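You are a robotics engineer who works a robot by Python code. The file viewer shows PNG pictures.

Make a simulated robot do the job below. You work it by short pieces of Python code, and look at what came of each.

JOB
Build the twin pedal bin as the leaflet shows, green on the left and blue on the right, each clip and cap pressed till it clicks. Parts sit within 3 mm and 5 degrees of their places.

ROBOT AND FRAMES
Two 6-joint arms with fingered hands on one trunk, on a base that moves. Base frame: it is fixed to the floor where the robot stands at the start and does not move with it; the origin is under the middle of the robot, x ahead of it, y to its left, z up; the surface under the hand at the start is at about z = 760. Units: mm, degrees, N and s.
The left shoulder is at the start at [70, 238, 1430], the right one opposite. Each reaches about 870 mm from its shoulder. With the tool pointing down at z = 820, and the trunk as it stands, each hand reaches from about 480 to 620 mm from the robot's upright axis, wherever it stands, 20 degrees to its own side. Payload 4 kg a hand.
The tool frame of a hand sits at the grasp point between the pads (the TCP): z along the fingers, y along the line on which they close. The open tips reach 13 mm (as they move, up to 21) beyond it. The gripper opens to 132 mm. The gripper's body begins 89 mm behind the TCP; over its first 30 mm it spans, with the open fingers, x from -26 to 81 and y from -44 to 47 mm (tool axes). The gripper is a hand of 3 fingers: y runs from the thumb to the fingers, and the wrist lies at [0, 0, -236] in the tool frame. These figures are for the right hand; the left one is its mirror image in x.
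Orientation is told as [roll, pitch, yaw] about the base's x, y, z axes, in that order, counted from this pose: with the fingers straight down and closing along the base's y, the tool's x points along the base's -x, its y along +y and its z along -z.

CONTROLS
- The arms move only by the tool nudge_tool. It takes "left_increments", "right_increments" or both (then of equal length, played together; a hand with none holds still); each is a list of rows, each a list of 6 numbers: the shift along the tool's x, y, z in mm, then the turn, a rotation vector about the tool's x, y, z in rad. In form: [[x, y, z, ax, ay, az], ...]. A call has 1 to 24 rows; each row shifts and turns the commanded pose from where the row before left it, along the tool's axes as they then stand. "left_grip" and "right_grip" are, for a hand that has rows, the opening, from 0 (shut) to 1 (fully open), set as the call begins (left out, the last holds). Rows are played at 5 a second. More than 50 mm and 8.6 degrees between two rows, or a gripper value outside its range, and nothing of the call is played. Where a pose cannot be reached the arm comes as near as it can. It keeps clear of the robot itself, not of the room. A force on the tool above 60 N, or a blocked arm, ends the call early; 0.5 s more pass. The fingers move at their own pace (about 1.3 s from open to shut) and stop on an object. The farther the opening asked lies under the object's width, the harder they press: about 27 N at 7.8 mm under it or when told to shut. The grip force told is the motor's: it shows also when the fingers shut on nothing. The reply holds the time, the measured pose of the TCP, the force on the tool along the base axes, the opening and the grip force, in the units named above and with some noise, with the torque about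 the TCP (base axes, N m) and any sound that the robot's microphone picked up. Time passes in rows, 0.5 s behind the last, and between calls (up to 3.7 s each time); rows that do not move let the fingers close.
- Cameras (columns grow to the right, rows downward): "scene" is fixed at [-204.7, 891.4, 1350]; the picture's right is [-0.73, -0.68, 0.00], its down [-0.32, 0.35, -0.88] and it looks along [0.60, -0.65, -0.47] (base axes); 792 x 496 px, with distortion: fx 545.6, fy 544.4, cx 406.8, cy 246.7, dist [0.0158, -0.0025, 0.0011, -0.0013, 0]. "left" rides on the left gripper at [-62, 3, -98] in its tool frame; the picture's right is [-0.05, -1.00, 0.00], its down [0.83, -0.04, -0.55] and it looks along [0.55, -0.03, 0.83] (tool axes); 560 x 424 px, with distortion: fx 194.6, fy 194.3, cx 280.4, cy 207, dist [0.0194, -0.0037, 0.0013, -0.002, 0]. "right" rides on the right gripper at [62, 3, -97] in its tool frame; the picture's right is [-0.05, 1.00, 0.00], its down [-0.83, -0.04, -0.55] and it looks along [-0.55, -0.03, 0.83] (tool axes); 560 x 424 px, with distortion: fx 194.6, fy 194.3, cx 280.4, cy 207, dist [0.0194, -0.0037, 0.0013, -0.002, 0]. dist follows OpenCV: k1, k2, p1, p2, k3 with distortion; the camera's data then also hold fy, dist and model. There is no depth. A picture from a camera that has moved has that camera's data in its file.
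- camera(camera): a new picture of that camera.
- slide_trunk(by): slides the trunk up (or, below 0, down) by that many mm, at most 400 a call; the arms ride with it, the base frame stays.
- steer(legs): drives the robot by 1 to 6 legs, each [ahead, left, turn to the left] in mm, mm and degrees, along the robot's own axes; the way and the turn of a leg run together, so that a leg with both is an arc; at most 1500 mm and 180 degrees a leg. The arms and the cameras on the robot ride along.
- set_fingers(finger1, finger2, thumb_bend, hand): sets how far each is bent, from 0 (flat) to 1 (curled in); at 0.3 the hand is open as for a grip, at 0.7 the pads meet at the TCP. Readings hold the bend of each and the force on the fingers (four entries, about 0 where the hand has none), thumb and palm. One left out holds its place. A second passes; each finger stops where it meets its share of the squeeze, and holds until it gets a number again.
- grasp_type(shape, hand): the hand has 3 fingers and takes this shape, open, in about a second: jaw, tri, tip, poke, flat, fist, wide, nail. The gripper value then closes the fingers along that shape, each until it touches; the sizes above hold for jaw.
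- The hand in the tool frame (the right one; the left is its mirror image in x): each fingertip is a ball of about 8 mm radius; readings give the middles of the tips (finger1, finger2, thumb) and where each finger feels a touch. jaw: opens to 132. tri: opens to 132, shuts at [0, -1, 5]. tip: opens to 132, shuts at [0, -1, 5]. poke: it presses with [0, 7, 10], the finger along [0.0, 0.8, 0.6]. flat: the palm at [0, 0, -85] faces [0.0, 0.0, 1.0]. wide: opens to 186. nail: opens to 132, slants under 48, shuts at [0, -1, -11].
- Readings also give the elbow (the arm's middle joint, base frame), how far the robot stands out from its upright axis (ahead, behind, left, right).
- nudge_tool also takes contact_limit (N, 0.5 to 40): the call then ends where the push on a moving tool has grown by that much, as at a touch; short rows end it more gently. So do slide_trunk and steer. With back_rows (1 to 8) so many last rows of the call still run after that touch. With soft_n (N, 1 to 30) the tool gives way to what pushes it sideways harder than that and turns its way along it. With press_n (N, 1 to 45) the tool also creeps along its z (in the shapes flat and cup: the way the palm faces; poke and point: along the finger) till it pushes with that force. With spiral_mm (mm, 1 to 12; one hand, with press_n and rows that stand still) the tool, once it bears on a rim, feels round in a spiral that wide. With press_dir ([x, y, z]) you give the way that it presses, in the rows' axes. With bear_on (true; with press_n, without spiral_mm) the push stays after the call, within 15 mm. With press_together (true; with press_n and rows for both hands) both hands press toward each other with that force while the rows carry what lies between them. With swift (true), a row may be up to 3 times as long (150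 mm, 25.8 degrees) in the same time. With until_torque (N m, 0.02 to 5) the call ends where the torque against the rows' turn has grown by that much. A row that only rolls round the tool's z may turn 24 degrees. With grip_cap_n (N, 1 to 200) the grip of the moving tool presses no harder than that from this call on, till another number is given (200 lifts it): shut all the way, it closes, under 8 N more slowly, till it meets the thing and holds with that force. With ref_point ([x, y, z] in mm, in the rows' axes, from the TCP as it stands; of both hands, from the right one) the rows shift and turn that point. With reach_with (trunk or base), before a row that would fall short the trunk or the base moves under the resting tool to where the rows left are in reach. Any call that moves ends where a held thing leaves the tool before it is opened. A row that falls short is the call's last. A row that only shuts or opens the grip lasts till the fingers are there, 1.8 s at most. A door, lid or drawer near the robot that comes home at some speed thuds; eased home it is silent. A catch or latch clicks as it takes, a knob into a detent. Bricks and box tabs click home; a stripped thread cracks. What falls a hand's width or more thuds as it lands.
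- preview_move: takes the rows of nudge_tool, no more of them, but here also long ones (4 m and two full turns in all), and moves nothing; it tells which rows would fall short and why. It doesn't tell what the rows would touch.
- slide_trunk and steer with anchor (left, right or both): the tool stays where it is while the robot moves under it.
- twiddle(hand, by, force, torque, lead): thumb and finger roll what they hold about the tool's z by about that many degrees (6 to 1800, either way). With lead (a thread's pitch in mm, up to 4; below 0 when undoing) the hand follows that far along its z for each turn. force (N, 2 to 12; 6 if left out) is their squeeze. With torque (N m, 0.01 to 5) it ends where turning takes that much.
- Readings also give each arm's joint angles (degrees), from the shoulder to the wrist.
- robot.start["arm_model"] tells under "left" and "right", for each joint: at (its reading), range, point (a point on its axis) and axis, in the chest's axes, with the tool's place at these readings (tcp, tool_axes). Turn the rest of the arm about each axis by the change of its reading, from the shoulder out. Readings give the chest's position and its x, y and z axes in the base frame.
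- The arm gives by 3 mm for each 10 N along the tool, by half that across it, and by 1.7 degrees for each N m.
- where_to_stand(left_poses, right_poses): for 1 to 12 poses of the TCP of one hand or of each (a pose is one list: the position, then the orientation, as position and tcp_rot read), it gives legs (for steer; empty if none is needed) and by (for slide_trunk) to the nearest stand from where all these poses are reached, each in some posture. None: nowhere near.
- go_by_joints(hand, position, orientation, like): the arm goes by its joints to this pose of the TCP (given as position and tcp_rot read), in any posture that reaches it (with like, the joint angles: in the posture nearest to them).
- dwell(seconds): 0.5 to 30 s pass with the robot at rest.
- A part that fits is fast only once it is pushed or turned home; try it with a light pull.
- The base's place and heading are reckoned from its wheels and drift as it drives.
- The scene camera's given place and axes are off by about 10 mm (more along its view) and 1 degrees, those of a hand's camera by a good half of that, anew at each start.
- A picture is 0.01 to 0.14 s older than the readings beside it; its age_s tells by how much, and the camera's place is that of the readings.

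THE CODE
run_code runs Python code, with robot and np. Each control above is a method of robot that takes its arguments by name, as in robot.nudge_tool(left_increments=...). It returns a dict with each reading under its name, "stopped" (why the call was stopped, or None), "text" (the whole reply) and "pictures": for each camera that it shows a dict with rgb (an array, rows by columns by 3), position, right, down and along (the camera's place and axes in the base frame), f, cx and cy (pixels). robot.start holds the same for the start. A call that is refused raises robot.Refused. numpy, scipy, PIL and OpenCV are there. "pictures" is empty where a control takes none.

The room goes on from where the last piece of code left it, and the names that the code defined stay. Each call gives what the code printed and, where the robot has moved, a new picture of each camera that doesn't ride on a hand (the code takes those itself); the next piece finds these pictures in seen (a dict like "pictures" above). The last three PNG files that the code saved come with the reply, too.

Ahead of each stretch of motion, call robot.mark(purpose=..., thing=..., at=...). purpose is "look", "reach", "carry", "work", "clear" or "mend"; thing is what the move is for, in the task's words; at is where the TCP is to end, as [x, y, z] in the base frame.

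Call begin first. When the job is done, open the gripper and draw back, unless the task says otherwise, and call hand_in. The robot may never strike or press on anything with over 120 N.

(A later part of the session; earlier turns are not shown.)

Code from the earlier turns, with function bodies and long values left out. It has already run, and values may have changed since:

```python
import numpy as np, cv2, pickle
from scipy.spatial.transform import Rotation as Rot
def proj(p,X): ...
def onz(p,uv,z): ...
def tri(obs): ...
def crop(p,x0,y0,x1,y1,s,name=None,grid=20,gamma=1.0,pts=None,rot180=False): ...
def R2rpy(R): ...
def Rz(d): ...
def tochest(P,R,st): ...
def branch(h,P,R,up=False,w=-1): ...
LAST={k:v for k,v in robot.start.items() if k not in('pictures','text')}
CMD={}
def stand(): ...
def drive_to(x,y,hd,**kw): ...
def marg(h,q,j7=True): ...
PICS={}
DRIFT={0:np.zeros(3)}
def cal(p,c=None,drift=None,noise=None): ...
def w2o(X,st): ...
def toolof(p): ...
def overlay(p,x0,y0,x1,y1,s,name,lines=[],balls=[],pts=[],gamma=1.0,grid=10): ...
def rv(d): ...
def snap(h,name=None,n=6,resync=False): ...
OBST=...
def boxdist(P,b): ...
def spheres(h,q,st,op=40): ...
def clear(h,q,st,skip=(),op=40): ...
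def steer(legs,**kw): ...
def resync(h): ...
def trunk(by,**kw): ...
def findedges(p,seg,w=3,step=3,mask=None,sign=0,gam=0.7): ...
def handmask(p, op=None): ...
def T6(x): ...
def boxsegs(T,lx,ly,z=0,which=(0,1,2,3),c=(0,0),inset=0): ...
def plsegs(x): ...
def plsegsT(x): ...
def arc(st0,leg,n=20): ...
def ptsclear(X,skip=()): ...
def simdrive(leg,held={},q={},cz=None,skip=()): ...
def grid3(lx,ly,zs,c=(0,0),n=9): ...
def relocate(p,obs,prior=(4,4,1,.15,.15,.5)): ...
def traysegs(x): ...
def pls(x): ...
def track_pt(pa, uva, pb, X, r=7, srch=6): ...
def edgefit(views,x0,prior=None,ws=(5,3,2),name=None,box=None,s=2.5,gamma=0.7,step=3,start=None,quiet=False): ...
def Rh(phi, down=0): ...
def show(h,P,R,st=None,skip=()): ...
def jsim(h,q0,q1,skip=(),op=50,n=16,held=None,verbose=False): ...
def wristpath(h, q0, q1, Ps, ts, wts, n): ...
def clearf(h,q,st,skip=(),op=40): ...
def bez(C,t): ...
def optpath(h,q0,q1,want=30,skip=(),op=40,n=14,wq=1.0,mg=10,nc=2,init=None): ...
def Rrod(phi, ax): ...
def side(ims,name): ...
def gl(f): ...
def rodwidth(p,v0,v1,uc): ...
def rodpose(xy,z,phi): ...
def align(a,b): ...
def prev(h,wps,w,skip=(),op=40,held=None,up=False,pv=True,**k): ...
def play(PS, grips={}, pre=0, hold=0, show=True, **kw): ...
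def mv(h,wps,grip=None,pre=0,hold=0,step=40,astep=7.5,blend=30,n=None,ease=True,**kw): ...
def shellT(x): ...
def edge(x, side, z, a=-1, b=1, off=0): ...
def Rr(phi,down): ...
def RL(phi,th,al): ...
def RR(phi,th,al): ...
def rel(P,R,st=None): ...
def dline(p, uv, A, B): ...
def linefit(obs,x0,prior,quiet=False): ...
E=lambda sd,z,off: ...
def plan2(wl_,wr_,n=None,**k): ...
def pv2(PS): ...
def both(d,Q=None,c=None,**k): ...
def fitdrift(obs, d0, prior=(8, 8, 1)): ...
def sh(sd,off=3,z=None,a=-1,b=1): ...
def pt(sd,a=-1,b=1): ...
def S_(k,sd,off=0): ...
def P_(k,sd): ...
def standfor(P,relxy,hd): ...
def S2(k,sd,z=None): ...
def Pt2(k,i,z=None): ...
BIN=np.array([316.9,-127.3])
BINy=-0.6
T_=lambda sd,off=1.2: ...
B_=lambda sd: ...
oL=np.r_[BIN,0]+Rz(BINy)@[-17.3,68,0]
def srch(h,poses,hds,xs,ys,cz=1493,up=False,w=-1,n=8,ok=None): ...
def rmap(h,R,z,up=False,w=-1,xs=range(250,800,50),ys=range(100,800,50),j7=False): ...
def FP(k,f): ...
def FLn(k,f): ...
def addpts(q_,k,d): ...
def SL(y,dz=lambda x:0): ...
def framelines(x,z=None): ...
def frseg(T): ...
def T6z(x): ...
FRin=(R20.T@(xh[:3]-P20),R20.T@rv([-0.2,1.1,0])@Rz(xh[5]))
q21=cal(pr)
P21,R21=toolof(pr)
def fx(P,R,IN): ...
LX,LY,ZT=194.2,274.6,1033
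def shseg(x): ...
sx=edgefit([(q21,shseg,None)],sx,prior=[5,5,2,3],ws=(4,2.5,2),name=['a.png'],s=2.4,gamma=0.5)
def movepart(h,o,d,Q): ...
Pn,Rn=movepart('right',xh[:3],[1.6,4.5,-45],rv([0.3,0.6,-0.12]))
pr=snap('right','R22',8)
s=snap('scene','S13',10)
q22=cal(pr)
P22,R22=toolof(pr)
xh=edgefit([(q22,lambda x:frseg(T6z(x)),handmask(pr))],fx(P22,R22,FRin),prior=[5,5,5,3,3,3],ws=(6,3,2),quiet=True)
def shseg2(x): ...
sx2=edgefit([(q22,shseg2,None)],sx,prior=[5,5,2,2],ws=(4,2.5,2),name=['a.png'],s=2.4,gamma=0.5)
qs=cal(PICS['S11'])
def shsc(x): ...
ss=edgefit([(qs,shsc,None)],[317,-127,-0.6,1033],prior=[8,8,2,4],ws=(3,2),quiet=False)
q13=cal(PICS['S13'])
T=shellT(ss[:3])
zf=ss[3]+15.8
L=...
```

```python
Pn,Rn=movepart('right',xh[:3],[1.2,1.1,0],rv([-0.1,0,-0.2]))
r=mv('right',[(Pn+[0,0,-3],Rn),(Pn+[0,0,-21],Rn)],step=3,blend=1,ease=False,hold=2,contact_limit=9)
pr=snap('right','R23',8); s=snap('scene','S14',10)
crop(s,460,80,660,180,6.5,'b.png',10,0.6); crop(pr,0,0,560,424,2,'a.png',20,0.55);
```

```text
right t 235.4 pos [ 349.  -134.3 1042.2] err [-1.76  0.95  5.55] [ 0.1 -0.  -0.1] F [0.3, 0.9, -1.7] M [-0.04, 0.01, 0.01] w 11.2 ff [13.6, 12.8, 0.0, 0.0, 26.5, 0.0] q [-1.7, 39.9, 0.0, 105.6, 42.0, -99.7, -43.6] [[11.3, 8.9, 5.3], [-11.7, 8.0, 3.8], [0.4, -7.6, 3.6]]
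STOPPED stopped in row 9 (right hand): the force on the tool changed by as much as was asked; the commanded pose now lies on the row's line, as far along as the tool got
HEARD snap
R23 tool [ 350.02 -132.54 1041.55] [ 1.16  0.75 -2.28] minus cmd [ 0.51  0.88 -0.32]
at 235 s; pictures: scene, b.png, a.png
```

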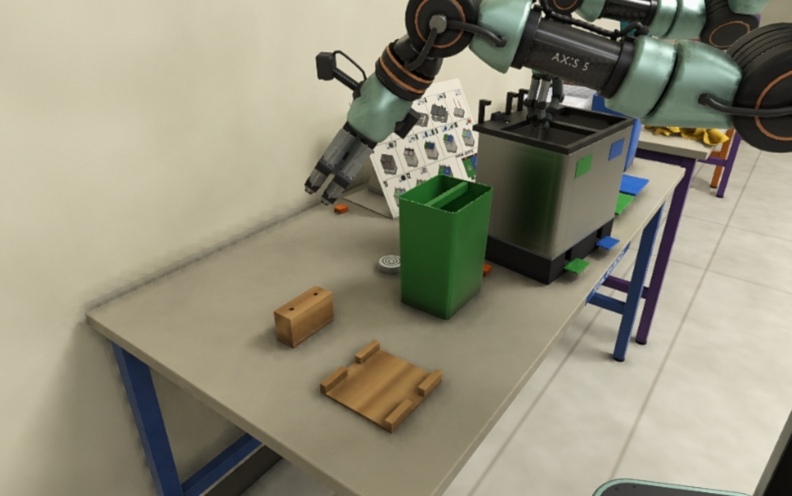

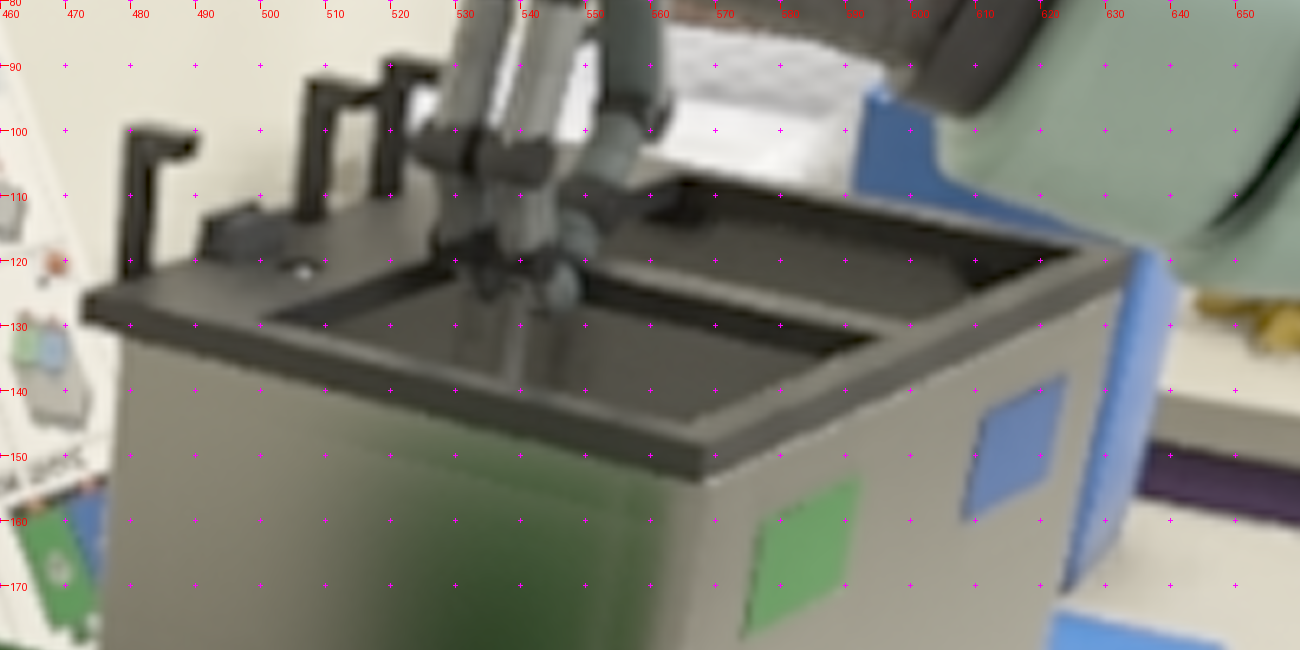

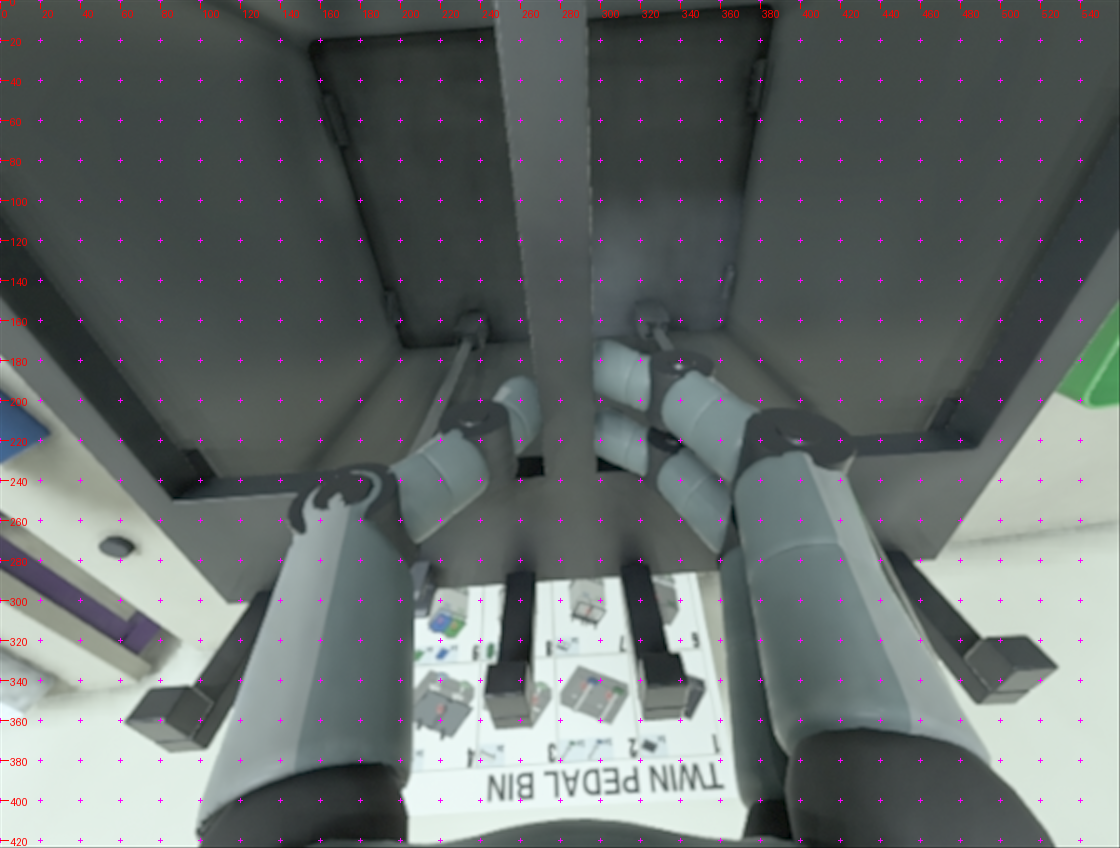

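```python
Pc,Rc=CMD['right']
robot.mark(purpose='work',thing='top frame: light pull to check its seat',at=(Pc+[0,0,3]).round().tolist())
r=mv('right',[(Pc+[0,0,3.5],Rc)],n=1,hold=2)
DRIFT[8]=np.r_[BIN-(Rz(BINy-sx2[2])@(np.r_[sx2[:2],0]-[320,-125,0])+[320,-125,0])[:2],BINy-sx2[2]]; print(DRIFT[8])
OBST['bin']=((321.5,-127.3),-0.6,212,282,760,1045); OBST['posts']=((416,-128),-0.6,24,262,1040,1100); OBST.pop('rodL',None); OBST.pop('rodR',None)
out=[]
for th in (66,70,74):
    poses=[(np.r_[oL[:2],1262],Rh(-0.6,th)),(np.array([330,130,1262]),Rh(-45,th)),(np.array([349.4,190.2,966]),Rh(-82.5,th)),(np.array([349.4,190.2,1100]),Rh(-82.5,th)),(np.r_[oL[:2],1029],Rh(-0.6,th))]
    res=srch('left',poses,range(-65,-20,5),range(-470,-290,15),range(60,400,20))
```

```text
right t 236.0 pos [ 349.2 -134.2 1042.7] err [-0.31 -0.78 -2.68] [-0.   0.1 -0.1] F [-2.82, -0.69, -8.17] M [-0.06, 0.02, 0.01] w 11.1 ff [12.3, 11.9, 0.0, 0.0, 25.0, 0.1] q [-1.6, 39.9, 0.0, 105.6, 42.1, -100.0, -43.5] [[11.4, 7.7, 5.1], [-11.5, 7.8, 4.3], [-0.2, -8.1, 4.6]]
[2.46 4.8  0.98]
[(12.0, -425.0, 280.0, -55.0), (11.9, -395.0, 280.0, -50.0), (11.4, -410.0, 260.0, -50.0), (11.1, -410.0, 320.0, -60.0), (11.1, -425.0, 240.0, -50.0), (11.0, -380.0, 320.0, -55.0), (11.0, -410.0, 240.0, -45.0), (10.8, -395.0, 240.0, -45.0)]
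[(9.7, -425.0, 240.0, -50.0), (9.4, -440.0, 280.0, -60.0), (9.3, -410.0, 260.0, -50.0), (9.1, -395.0, 300.0, -55.0), (9.1, -425.0, 300.0, -60.0), (9.0, -425.0, 200.0, -45.0), (8.6, -380.0, 340.0, -60.0), (8.5, -410.0, 280.0, -55.0)]
[(7.3, -425.0, 260.0, -55.0), (7.3, -440.0, 240.0, -55.0), (6.9, -440.0, 300.0, -65.0), (6.4, -410.0, 300.0, -60.0), (6.3, -410.0, 240.0, -50.0), (6.1, -395.0, 320.0, -60.0), (6.1, -425.0, 280.0, -60.0), (6.1, -425.0, 220.0, -50.0)]
at 236 s; pictures: scene
```

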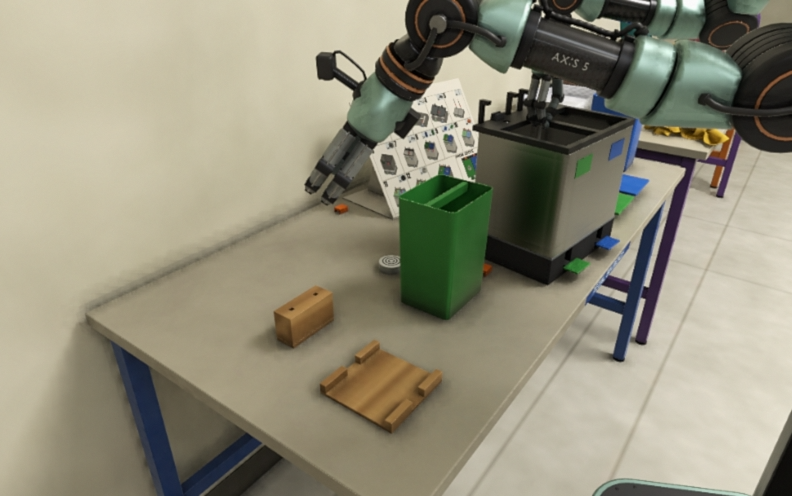

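```python
TB=68
gbo=w2o([349.4,190.2,966],8); yb=7.54-DRIFT[8][2]
for z in (966,1030,1100):
    qq=branch('right',*tochest(np.r_[gbo[:2],z],Rr(yb+90,TB),stand()),False,-1); print(z,qq.round(0),round(marg('right',qq)),clear('right',qq,stand(),('gbucket',),op=40))
for hd in (0,10,20,34):
    res=[]
    for rx in range(600,780,15):
        for ry in range(-460,-140,20):
            m=min(marg('right',branch('right',*tochest(np.array([rx,ry,z]),Rr(-0.6-hd,TB),(0,0,0,1493)),False,-1)) for z in (1264,1150,1029))
            res.append((round(m,1),rx,ry))
    print(hd,[tuple(map(float,a)) for a in sorted(res,reverse=True)[:8]])
```

```text
966 [ 25.  -2.   0.  65.  18. -80.  26.] 18 (79, 'posts', 'wrist')
1030 [ 25.  -3.   0.  77.  17. -91.  30.] 17 (112, 'posts', 'hand')
1100 [  27.   -3.    0.   86.   17. -102.   34.] 13 (126, 'bin', 'elbow')
0 [(16.1, 690.0, -440.0), (16.0, 705.0, -400.0), (15.4, 720.0, -340.0), (15.4, 675.0, -460.0), (15.3, 720.0, -320.0), (15.0, 705.0, -380.0), (14.8, 690.0, -420.0), (14.7, 720.0, -180.0)]
10 [(15.7, 720.0, -340.0), (15.7, 705.0, -400.0), (15.6, 690.0, -440.0), (15.0, 720.0, -320.0), (14.9, 690.0, -460.0), (14.8, 675.0, -460.0), (14.6, 720.0, -300.0), (14.6, 705.0, -380.0)]
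20 [(15.8, 690.0, -460.0), (15.2, 705.0, -400.0), (15.0, 690.0, -440.0), (14.8, 720.0, -320.0), (14.7, 720.0, -340.0), (14.3, 720.0, -200.0), (14.3, 720.0, -300.0), (14.1, 705.0, -380.0)]
34 [(14.0, 690.0, -440.0), (13.5, 705.0, -400.0), (13.4, 705.0, -380.0), (13.3, 690.0, -460.0), (12.8, 675.0, -460.0), (12.7, 690.0, -420.0), (12.6, 705.0, -360.0), (11.9, 705.0, -340.0)]
at 236 s; pictures: none, as the robot has not moved
```

```python
Pc,Rc=CMD['right']; Rg=Rr(yb+90,TB); Pg=gbo+[0,0,1]-Rg@[0,-0.5,4.5]
wps=[(Pc+[0,0,45],Rc),(np.array([335,10,1092.]),Rr(135,80)),(Pg+[0,0,70],Rg)]
prev('right',wps,-1,op=36,step=38,blend=35)
```

```text
[ 350. -133. 1064.] [  -1.   42.    0.  107.   45. -102.  -42.] 13 (24, 'bin', 'dist') 
[ 348. -114. 1088.] [   3.   40.    0.  109.   45. -108.  -35.] 7 (29, 'posts', 'dist') 
[ 345.  -90. 1091.] [   7.   34.    0.  108.   41. -112.  -29.] 3 (28, 'posts', 'dist') 
[ 343.  -65. 1091.] [  10.   29.    0.  106.   37. -115.  -23.] 0 (26, 'posts', 'dist') 
[ 340.  -41. 1091.] [  12.   24.    0.  104.   34. -117.  -17.] -2 (25, 'posts', 'dist') 
[ 338.  -16. 1092.] [  15.   20.    0.  102.   31. -118.  -10.] -3 (25, 'posts', 'dist') 
[ 337.   10. 1089.] [  17.   16.    0.  100.   28. -117.   -4.] -2 (29, 'posts', 'dist') 
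[ 338.   40. 1083.] [  18.   12.    0.   97.   26. -115.    3.] 0 (44, 'bin', 'dist') 
[ 341.   72. 1074.] [  20.    8.    0.   93.   24. -111.    9.] 4 (46, 'bin', 'dist') 
[ 345.  103. 1065.] [  21.    5.    0.   89.   22. -106.   15.] 9 (68, 'bin', 'dist') 
[ 348.  135. 1055.] [  23.    2.    0.   85.   20. -101.   21.] 14 (80, 'gbucket', 'dist') 
[ 351.  167. 1046.] [ 24.  -1.   0.  81.  18. -96.  27.] 19 (70, 'gbucket', 'dist') 
[ 353.  183. 1041.] [ 25.  -2.   0.  79.  17. -93.  31.] 18 (64, 'gbucket', 'dist') 
13 right hand would fall short: row 5, 6 (row 5: joint 5 at its end (1 is at the shoulder); short by 12.0 mm and 3.0 degrees; another posture of the arm reaches the last pose; with reach_with the robot looks for a place from which the rows are in reach)
right fingertips at the last pose, as now bent (base frame): [[363.0, 198.0, 1041.0], [366.0, 175.0, 1032.0], [338.0, 183.0, 1037.0]]
at 236 s; pictures: scene
```

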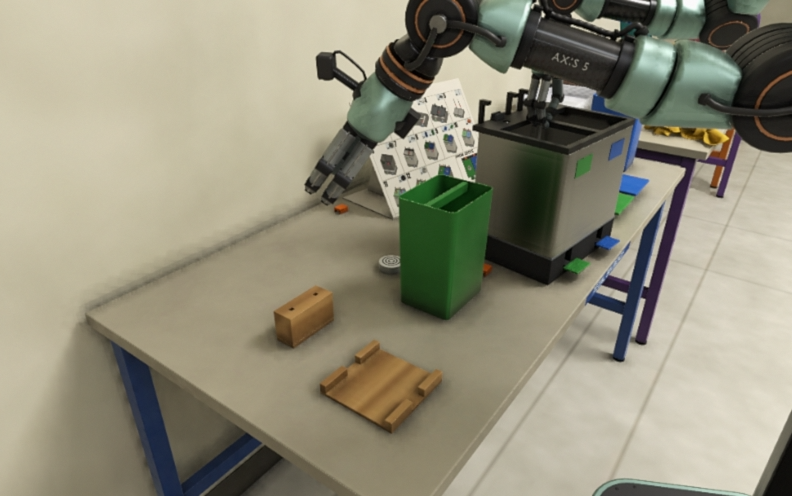

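```python
def lean(R,head,deg): return rv(deg*np.array([np.sin(np.radians(head)),-np.cos(np.radians(head)),0]))@R
wps=[(Pc+[-3,0,42],lean(Rc,20,4)),(np.array([332,-10,1088.]),lean(Rr(140,90),40,17)),(Pg+[0,0,70],Rg)]
print(wps[1][1][:,2])
prev('right',wps,-1,op=36,step=38,blend=35)
```

```text
[ 0.22  0.19 -0.96]
[ 348. -133. 1064.] [ -3.  43.   0. 109.  45. -99. -41.] 16 (24, 'bin', 'dist') 
[ 345. -116. 1085.] [ -3.  44.   0. 114.  46. -99. -32.] 16 (34, 'posts', 'dist') 
[ 342.  -94. 1088.] [ -2.  40.   0. 116.  42. -99. -25.] 16 (35, 'posts', 'dist') 
[ 339.  -71. 1088.] [  -1.   35.    0.  117.   37. -100.  -19.] 15 (35, 'posts', 'dist') 
[ 337.  -49. 1088.] [  -0.   29.    0.  118.   31. -101.  -14.] 14 (36, 'posts', 'dist') 
[ 334.  -26. 1087.] [   1.   23.    0.  118.   25. -102.  -10.] 13 (36, 'posts', 'dist') 
[ 334.    1. 1084.] [   3.   16.    0.  116.   19. -102.   -6.] 13 (35, 'posts', 'dist') 
[ 336.   29. 1079.] [   6.   11.    0.  112.   16. -103.   -2.] 12 (30, 'bin', 'dist') 
[ 339.   57. 1072.] [  10.    7.    0.  106.   15. -103.    3.] 12 (29, 'bin', 'dist') 
[ 342.   85. 1065.] [  13.    4.    0.  101.   14. -102.    9.] 13 (48, 'bin', 'dist') 
[ 345.  113. 1058.] [  17.    2.    0.   95.   14. -100.   15.] 15 (70, 'bin', 'knuckle') 
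[ 348.  141. 1051.] [ 20.  -0.   0.  88.  15. -98.  21.] 17 (76, 'gbucket', 'dist') 
[ 351.  169. 1045.] [ 23.  -2.   0.  82.  16. -95.  27.] 18 (69, 'gbucket', 'dist') 
[ 353.  183. 1041.] [ 25.  -2.   0.  79.  17. -93.  31.] 18 (64, 'gbucket', 'dist') 
14 every row is in reach
right fingertips at the last pose, as now bent (base frame): [[363.0, 198.0, 1040.0], [366.0, 175.0, 1032.0], [338.0, 183.0, 1037.0]]
at 236 s; pictures: scene
```

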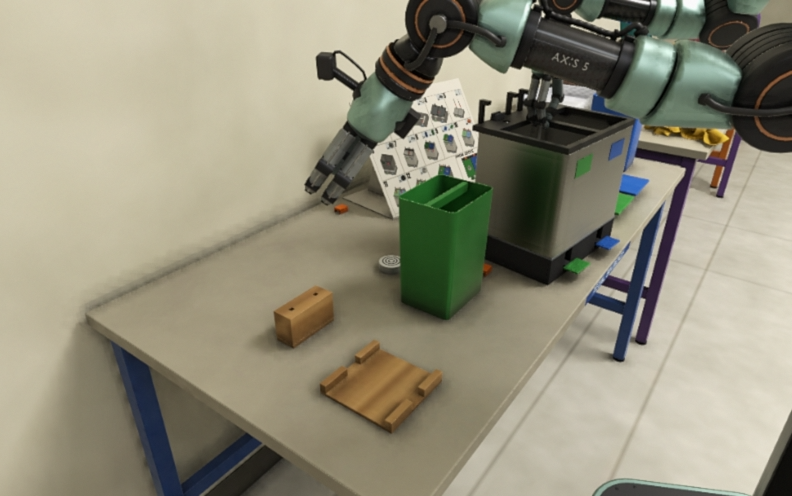

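```python
robot.mark(purpose='reach',thing='green bucket',at=(Pg+[0,0,70]).round().tolist())
r=mv('right',wps,grip=36,pre=2,hold=2,step=38,blend=25)
pr=snap('right','R24',8); s=snap('scene','S15',10)
crop(pr,130,40,430,400,3.4,'a.png',10,0.7); crop(s,465,80,645,170,7,'b.png',10,0.55);
```

```text
right t 242.4 pos [ 351.9  182.6 1041.4] err [-1.02 -0.68  0.23] [ 0.  -0.1  0.1] F [-0.05, 0.05, 0.04] M [-0.02, 0.02, 0.01] w 34.2 ff [0.0, 0.1, 0.1, 0.0, 0.0, 0.0] q [24.3, -2.5, 0.0, 79.8, 17.1, -93.1, 30.5] 
R24 tool [ 352.    184.28 1041.43] [  0.    21.99 -83.28] minus cmd [-0.92  1.    0.26]
at 242 s; pictures: scene, a.png, b.png
```

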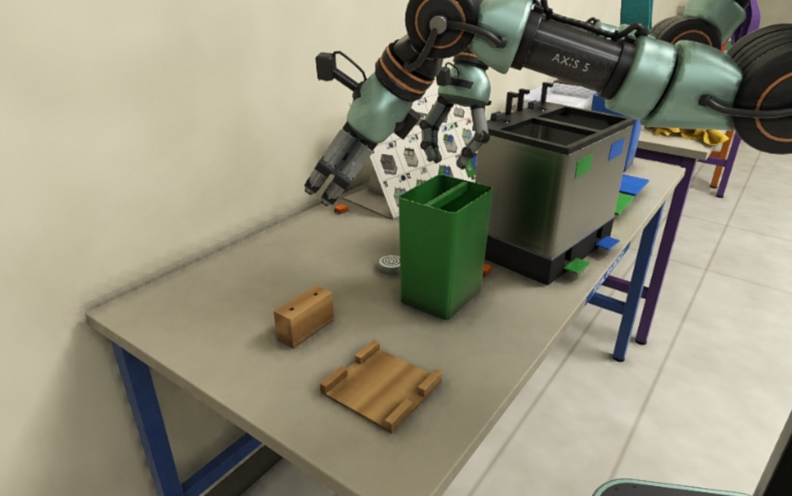

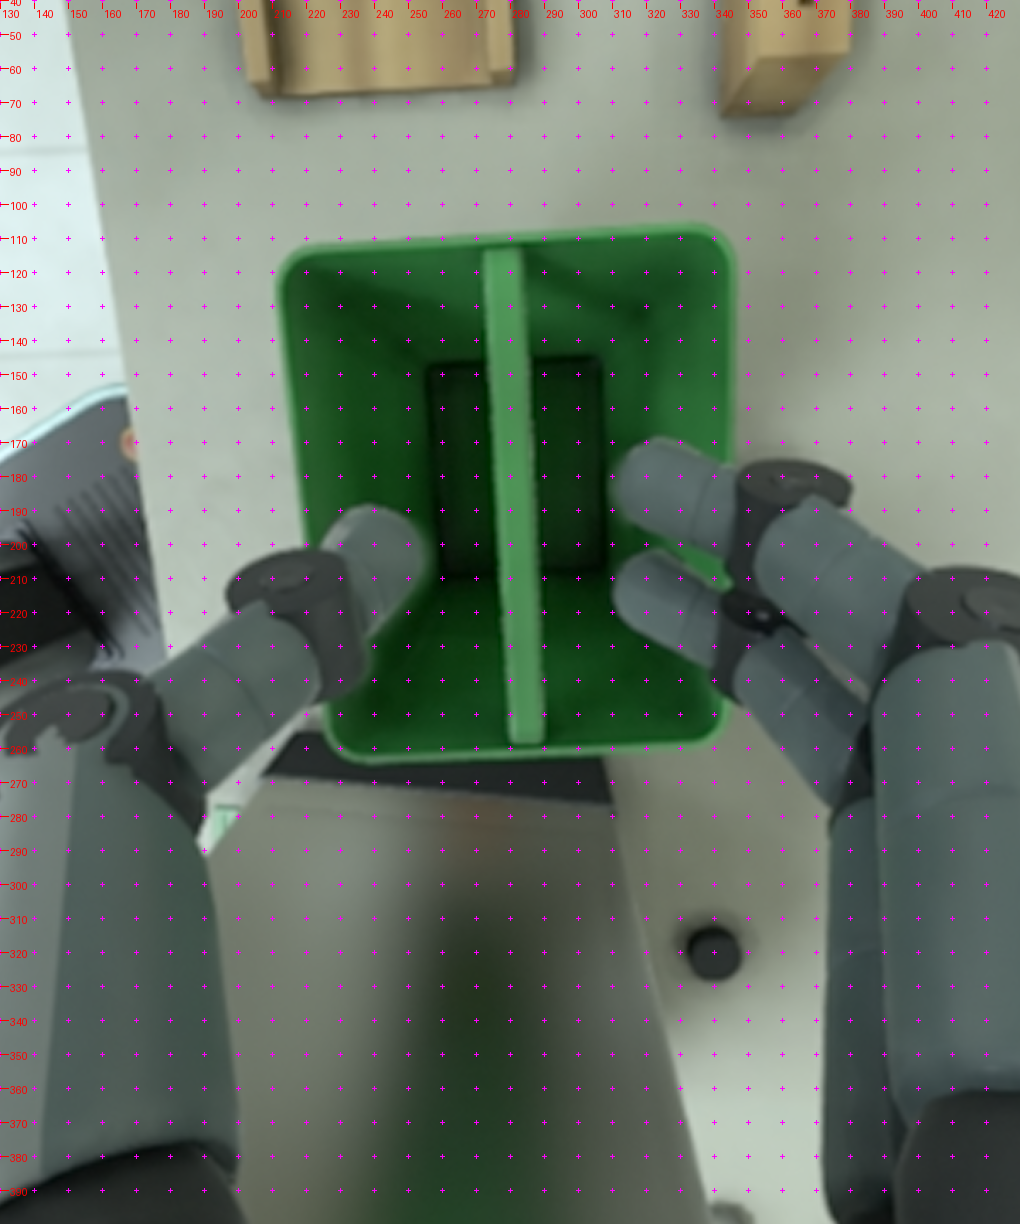

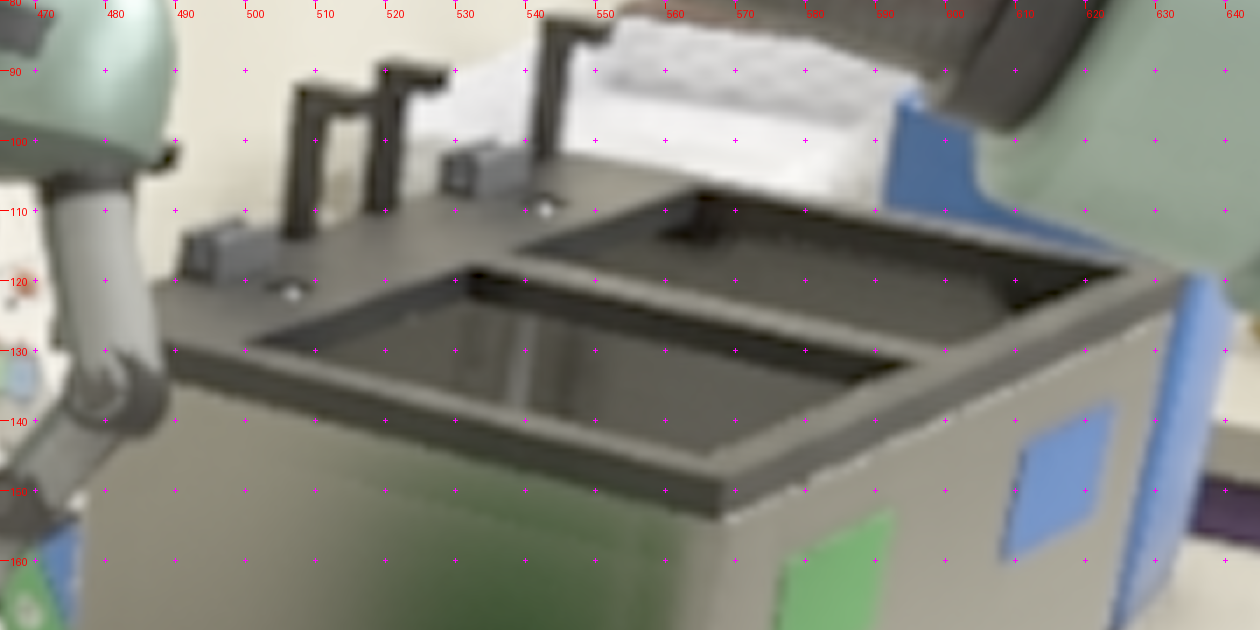

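```python
q24=cal(pr); P24,R24=toolof(pr)
# bucket frame: x along the bar, origin at the rim's middle
def bseg(T,L=140,W=116.5,Lb=112,Wb=92,H=212,part='all'):
    S=[(T([L/2,-40,0]),T([L/2,40,0])),(T([-L/2,-40,0]),T([-L/2,40,0])),(T([-50,W/2,0]),T([52,W/2,0])),(T([-50,-W/2,0]),T([52,-W/2,0])),(T([-60,4.7,-2]),T([60,4.7,-2])),(T([-60,-4.7,-2]),T([60,-4.7,-2]))]
    return S
print(onz(q24,[(240,110.3),(320,106)],975.6),onz(q24,[(245,264),(325,260)],975.6),onz(q24,[(211.5,135),(218.5,195)],975.6),onz(q24,[(346.7,125),(345.5,170)],975.6))
xb=edgefit([(q24,lambda x:bseg(T6z([x[0],x[1],x[2],0,0,x[3]]),x[4],x[5]),handmask(pr))],[gbo[0],gbo[1],975.6,yb+90,141,117],prior=[6,6,1,3,3,3],ws=(4,2,1.5),name=['a.png'],box=[(190,90,370,290)],s=6,gamma=0.6)
Tb=shellT([xb[0],xb[1],xb[3]])
print('floor',((onz(q24,[(255.5,147),(307,144.3),(308,208.5),(259,211)],763)-[xb[0],xb[1],0])@Rz(xb[3])).round(1))
print('pinch',(P24+R24@[0,-0.5,4.5]-[xb[0],xb[1],0])@Rz(xb[3]),R2rpy(R24))
```

```text
[[310.19 252.37 975.6 ]
 [378.43 260.22 975.6 ]] [[319.03 108.48 975.6 ]
 [398.89 119.04 975.6 ]] [[285.48 230.44 975.6 ]
 [291.77 177.14 975.6 ]] [[403.12 246.56 975.6 ]
 [407.33 208.4  975.6 ]]
fit [351.17 183.51 976.26  96.7  141.33 117.52] +- [0.13 0.17 0.94 0.18 0.77 0.66] [(0, 0, 27, 0.0, 0.1), (0, 1, 19, 0.0, 0.1), (0, 2, 17, 0.1, 0.3), (0, 3, 11, -0.0, 0.2), (0, 4, 38, 1.1, 1.1), (0, 5, 38, -0.7, 0.7)]
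floor [[ 64.5  50.8 763. ]
 [ 64.5 -49.1 763. ]
 [-62.6 -48.5 763. ]
 [-63.4  53.1 763. ]]
pinch [   2.35   -0.41 1037.26] [  0.    21.99 -83.28]
at 242 s; pictures: a.png
```

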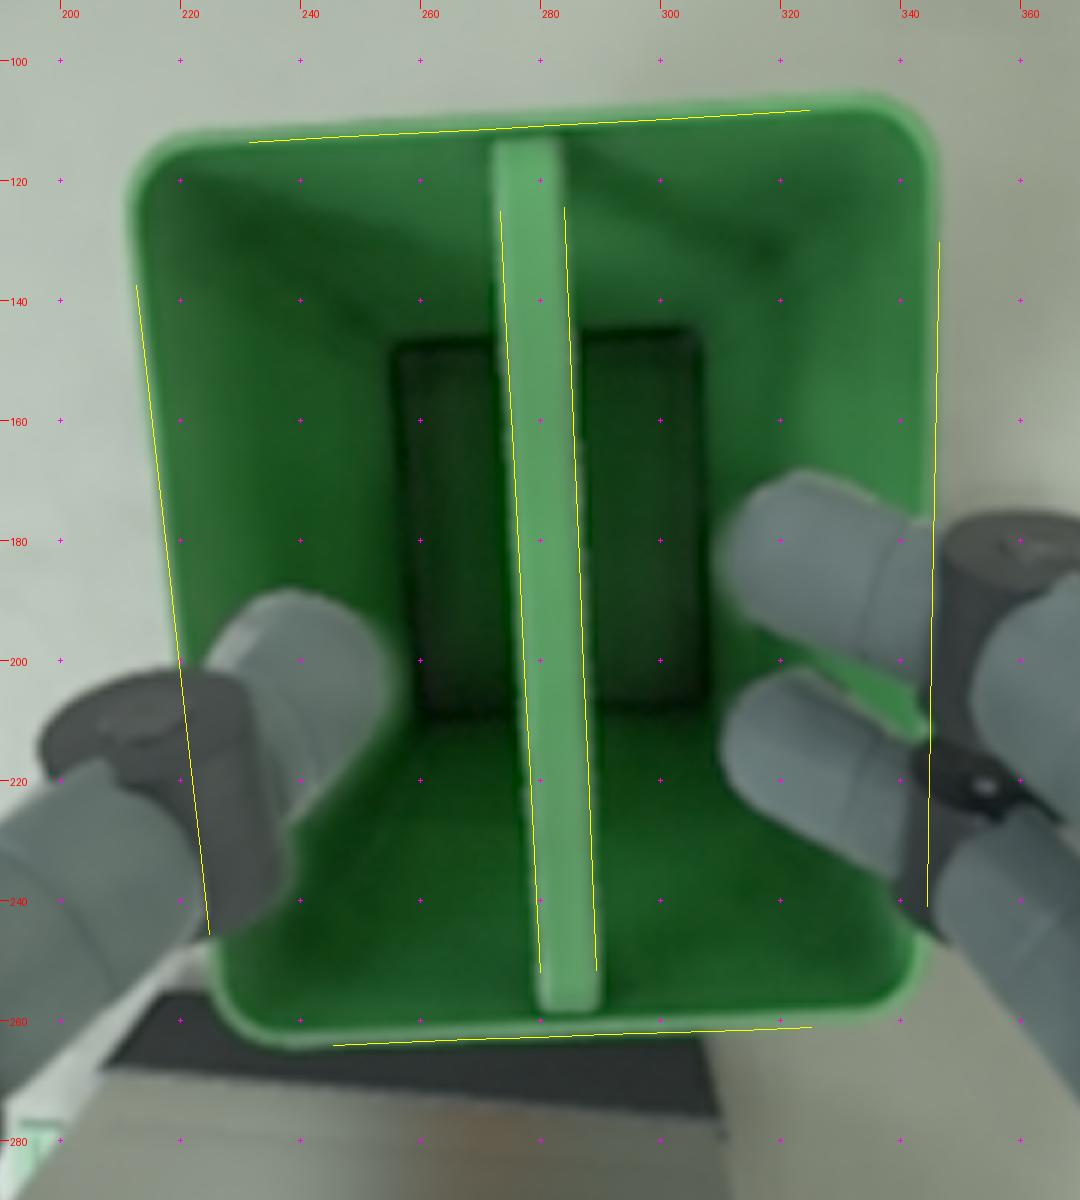

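```python
Pc,Rc=CMD['right']; d=Rz(xb[3])@[-1.2,0.4,-69.5]
robot.mark(purpose='reach',thing='green bucket',at=(P24+d).round().tolist())
r=mv('right',[(Pc+d,Rc)],grip=26,step=22,hold=1)
pr=snap('right','R25',8); q25=cal(pr); P25,R25=toolof(pr)
crop(pr,130,10,430,350,3.6,'a.png',10,0.6);
```

```text
right t 243.8 pos [352.8 181.  969.3] err [ 0.14 -1.04 -2.37] [ 0.  -0.1  0.2] F [0.5, -0.8, -0.3] M [0.02, 0.02, 0.0] w 26.2 ff [0.0, 0.1, 0.0, 0.0, 0.0, 0.0] q [23.6, -2.0, 0.0, 68.1, 17.7, -81.4, 26.6] 
R25 tool [352.15 182.71 970.24] [ -0.02  21.96 -83.32] minus cmd [-0.51  0.67 -1.43]
at 244 s; pictures: scene, a.png
```

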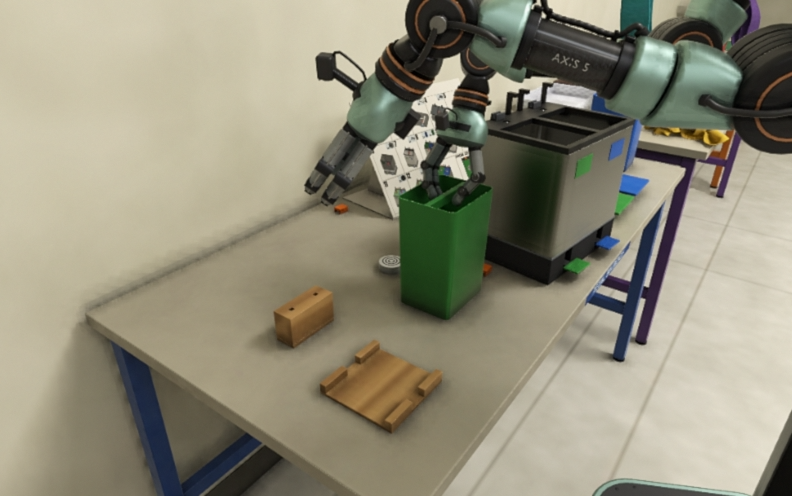

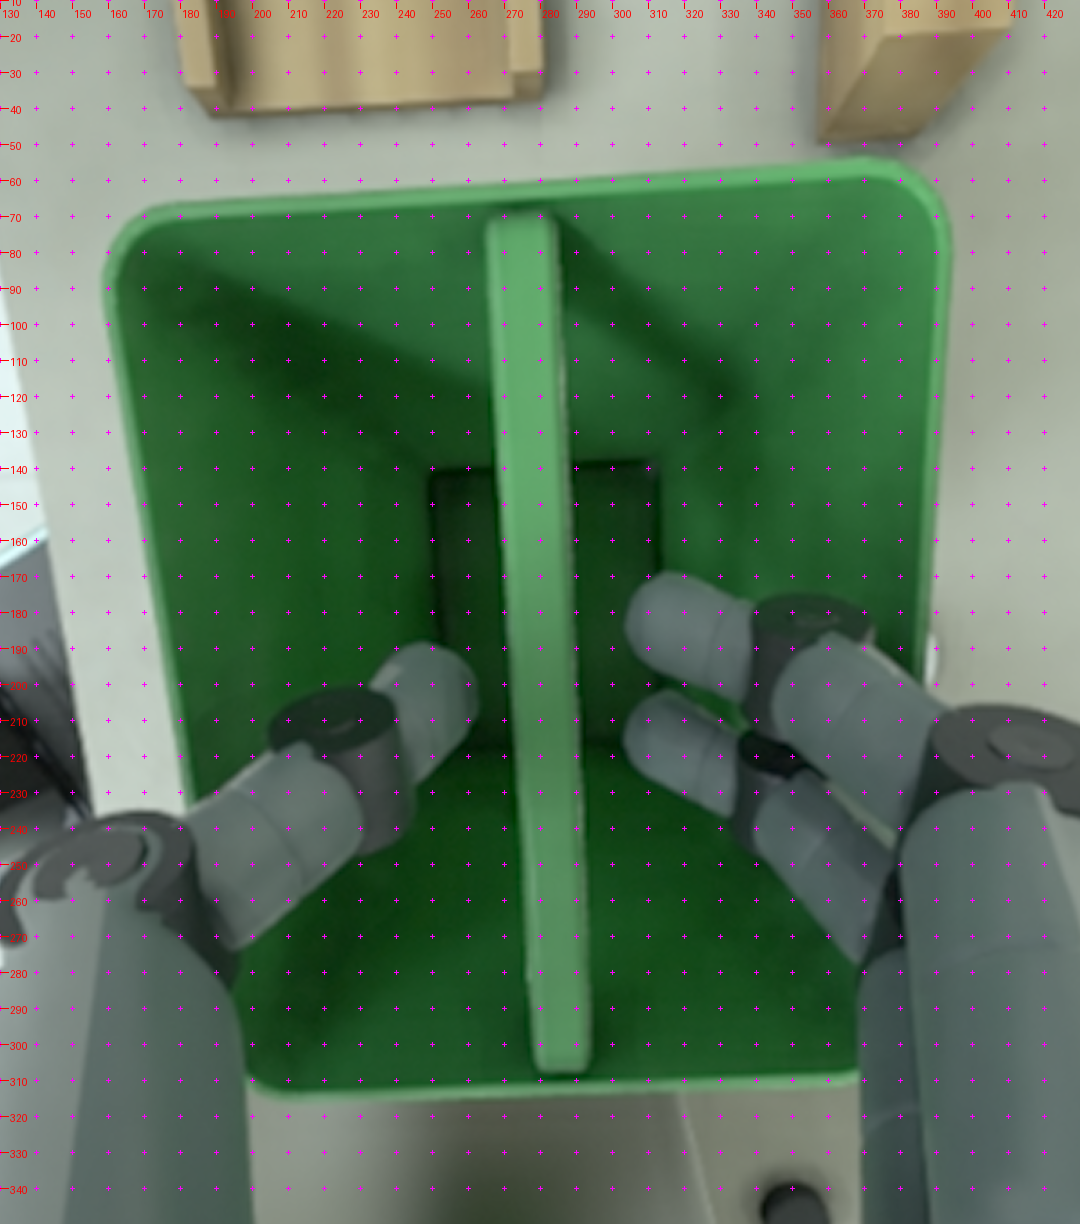

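```python
print('bar ends',tri([(q24,(277.8,113)),(q25,(274.8,69))]),tri([(q24,(284.7,258.5)),(q25,(285.7,307.8))]))
BE=lambda k,sd:(lambda x:edge(np.r_[x[3*k:3*k+3],x[7],x[8]],sd,x[6]))
obs=[(q24,BE(0,'B'),[(240,110.5),(320,105.8)]),(q24,BE(0,'F'),[(245,264.2),(325,260.8)]),(q24,BE(0,'L'),[(211.7,135),(218.7,195)]),(q24,BE(0,'R'),[(346.7,125),(345.7,170)]),
 (q25,BE(1,'B'),[(190,65.3),(360,54.2)]),(q25,BE(1,'F'),[(220,314.3),(360,310.7)]),(q25,BE(1,'L'),[(160,105),(180,230)]),(q25,BE(1,'R'),[(393.7,95),(387,185)])]
x=linefit(obs,[351,184,96.7,351,184,96.7,976,142,117],[5,5,2,5,5,2,10,10,10])
print('pinch',(P25+R25@[0,-0.5,4.5]-[x[3],x[4],0])@Rz(x[5]))
```

```text
bar ends (array([343.49, 251.48, 979.5 ]), [0.6, 1.0]) (array([358.82, 117.92, 976.43]), [0.3, 0.4])
fit [350.81 184.97  96.91 350.95 185.78  96.6  977.47 141.79 117.86] +- [0.3  0.29 0.31 0.16 0.2  0.16 0.84 1.02 0.86] res [0.3, 0.2, -0.4, -0.2, 0.4, 0.2, -0.2, -0.4, -0.5, 0.2, 0.4, 0.1, -0.1, -0.3, 0.6, -0.2]
pinch [ -1.51  -0.34 966.07]
at 244 s; pictures: none, as the robot has not moved
```

```python
Pc,Rc=CMD['right']; GBx=x.copy()
r=mv('right',[(Pc+Rz(x[5])@[1.2,0.2,2.6],Rc)],grip=0,n=1,hold=6)
print(r['right_fingertips'],r['right_grasp_force'])
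pr=snap('right','R26',8)
crop(pr,130,10,430,350,3,'a.png',10,0.6);
```

```text
right t 245.6 pos [350.9 182.9 973.5] err [-1.42 -0.31 -0.77] [ 0.  -0.2  0.2] F [0.02, 0.2, 0.08] M [0.0, -0.03, -0.03] w 5.3 ff [12.9, 12.6, 0.1, 0.0, 25.3, 0.0] q [23.6, -2.2, 0.0, 68.6, 17.5, -81.7, 26.9] [[11.7, 4.8, 4.9], [-12.0, 4.8, 5.7], [0.0, -5.4, 4.7]]
[[11.3, 9.7, 5.0], [-11.9, 9.6, 4.6], [0.5, -11.5, 3.8]] 26.9
R26 tool [351.74 183.3  972.95] [  0.02  21.95 -83.27] minus cmd [-0.58  0.09 -1.33]
at 246 s; pictures: scene, a.png
```

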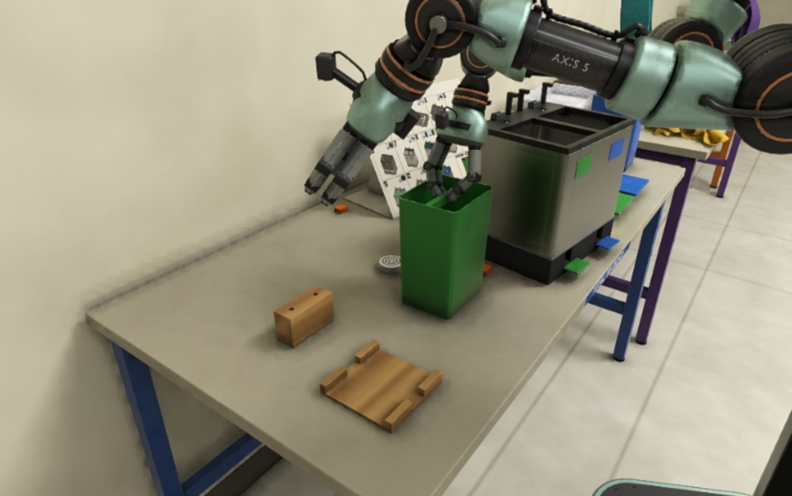

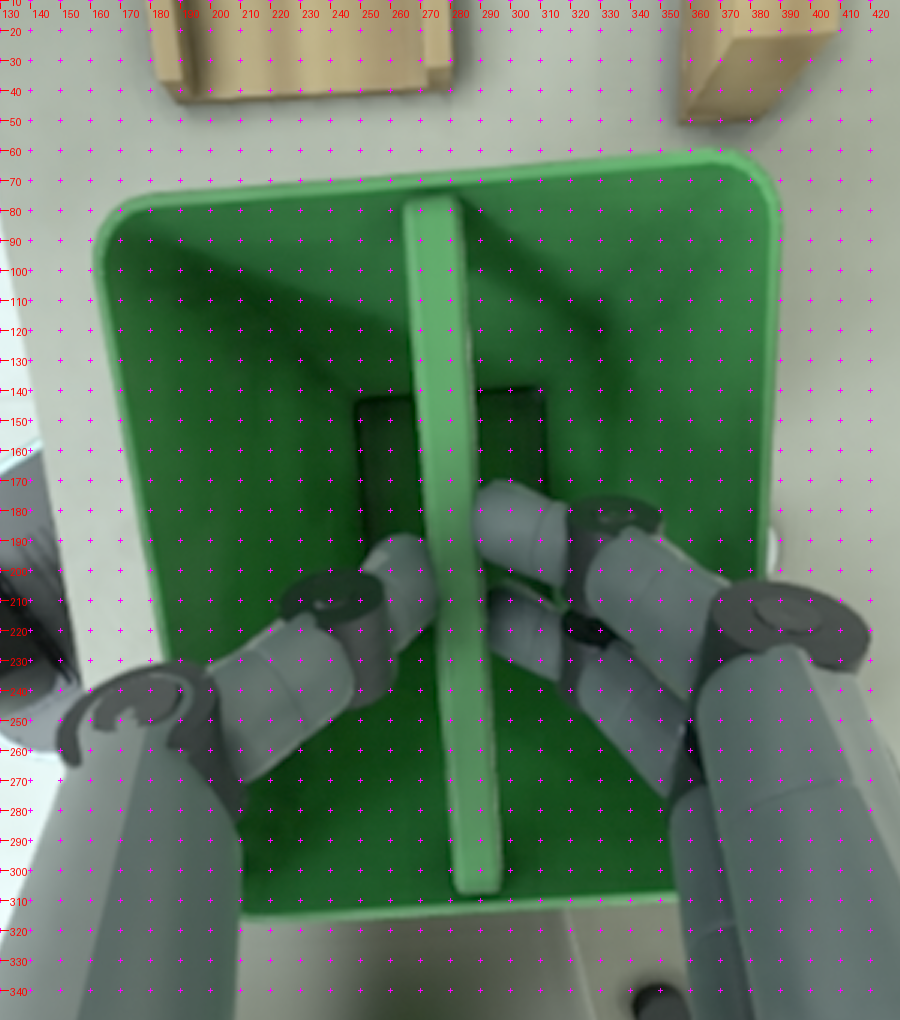

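```python
P26,R26=toolof(pr); OBST.pop('gbucket',None)
BKin=(R26.T@(np.array([GBx[3],GBx[4],977.5])-P26),R26.T@Rz(GBx[5]+0.7))
BKpts=np.array([BKin[0]+BKin[1]@a for a in grid3(142,118,[0,-100,-217],n=5)])
Pc,Rc=CMD['right']; st=stand(); hdn=4.0; ybin=BINy-DRIFT[8][2]
Rt_=Rz(ybin+st[2]-hdn-(GBx[5]+0.7))@Rc; Pt_=rel([705,-200,1274],np.eye(3))[0]
wps=[(Pc+[0,0,45],Rc),(np.array([440,185,1130.]),Rz(-30)@Rc),(Pt_,Rt_)]
prev('right',wps,-1,op=8,held=BKpts,step=34,blend=40,skip=('table',))
tg=w2o(oL,8)-Rz(hdn)@[707,-365,0]; leg=drive_to(tg[0],tg[1],hdn); print(tg,leg)
qR=branch('right',*tochest(Pt_,Rt_,st),False,-1); simdrive(leg,held={'right':BKpts},q={'right':qR})
```

```text
[352. 183. 991.] [ 24.  -2.   0.  70.  17. -84.  28.] 18 (95, 'posts', 'hand') (94, 'bin')
[ 360.  183. 1022.] [ 25.  -2.   0.  75.  17. -88.  32.] 18 (106, 'posts', 'hand') (97, 'bin')
[ 377.  184. 1050.] [ 27.  -2.   0.  77.  16. -91.  38.] 20 (112, 'posts', 'hand') (102, 'bin')
[ 397.  184. 1076.] [ 29.  -1.   0.  78.  15. -92.  45.] 22 (121, 'posts', 'hand') (97, 'bin')
[ 417.  185. 1101.] [ 32.  -1.   0.  78.  14. -93.  52.] 22 (129, 'bin', 'elbow') (95, 'bin')
[ 435.  186. 1128.] [ 35.  -1.   0.  78.  11. -94.  60.] 21 (136, 'bin', 'elbow') (94, 'bin')
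[ 447.  188. 1154.] [ 38.  -1.   0.  78.   8. -96.  67.] 19 (144, 'bin', 'elbow') (94, 'bin')
[ 456.  191. 1181.] [ 41.  -2.   0.  78.   5. -98.  74.] 17 (153, 'bin', 'elbow') (94, 'bin')
[ 464.  194. 1208.] [  44.   -3.    0.   78.    1. -100.   81.] 15 (165, 'bin', 'elbow') (96, 'bin')
[ 472.  197. 1234.] [  48.   -5.    0.   76.   -2. -102.   87.] 13 (180, 'bin', 'elbow') (99, 'bin')
[ 480.  200. 1261.] [  52.   -6.    0.   74.   -6. -104.   94.] 11 (198, 'bin', 'elbow') (104, 'bin')
[ 484.  201. 1274.] [  54.   -6.    0.   72.   -8. -104.   97.] 11 (208, 'bin', 'elbow') (108, 'bin')
12 every row is in reach
right fingertips at the last pose, as now bent (base frame): [[499.0, 198.0, 1274.0], [480.0, 188.0, 1265.0], [479.0, 211.0, 1270.0]]
[-431.84  251.24    0.  ] [-119.08868380847191, 336.06791244515705, -29.80000000000001]
{'left': (320, 'block', 'dist'), 'right': (206, 'posts', 'dist'), 'right_held': (32, 'bin')}
at 246 s; pictures: scene
```

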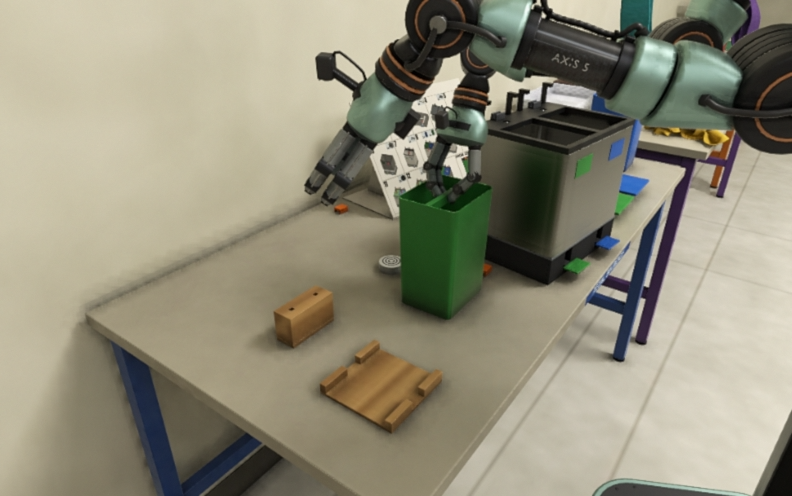

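```python
def sceneview(stn,qs_,name='a.png'):
    B=[]
    for h,qq in qs_.items():
        for c_,r_,n_ in spheres(h,np.array(qq),stn,40): B.append((c_,r_))
    overlay(cal(PICS['S15']),200,0,792,330,2,name,balls=[b for b in B if (b[0]-cal(PICS['S15'])['position'])@cal(PICS['S15'])['along']>150],grid=100)
sceneview((tg[0],tg[1],hdn,1493),{'left':LAST['left_joint angles']})
```

```text
at 246 s; pictures: a.png
```

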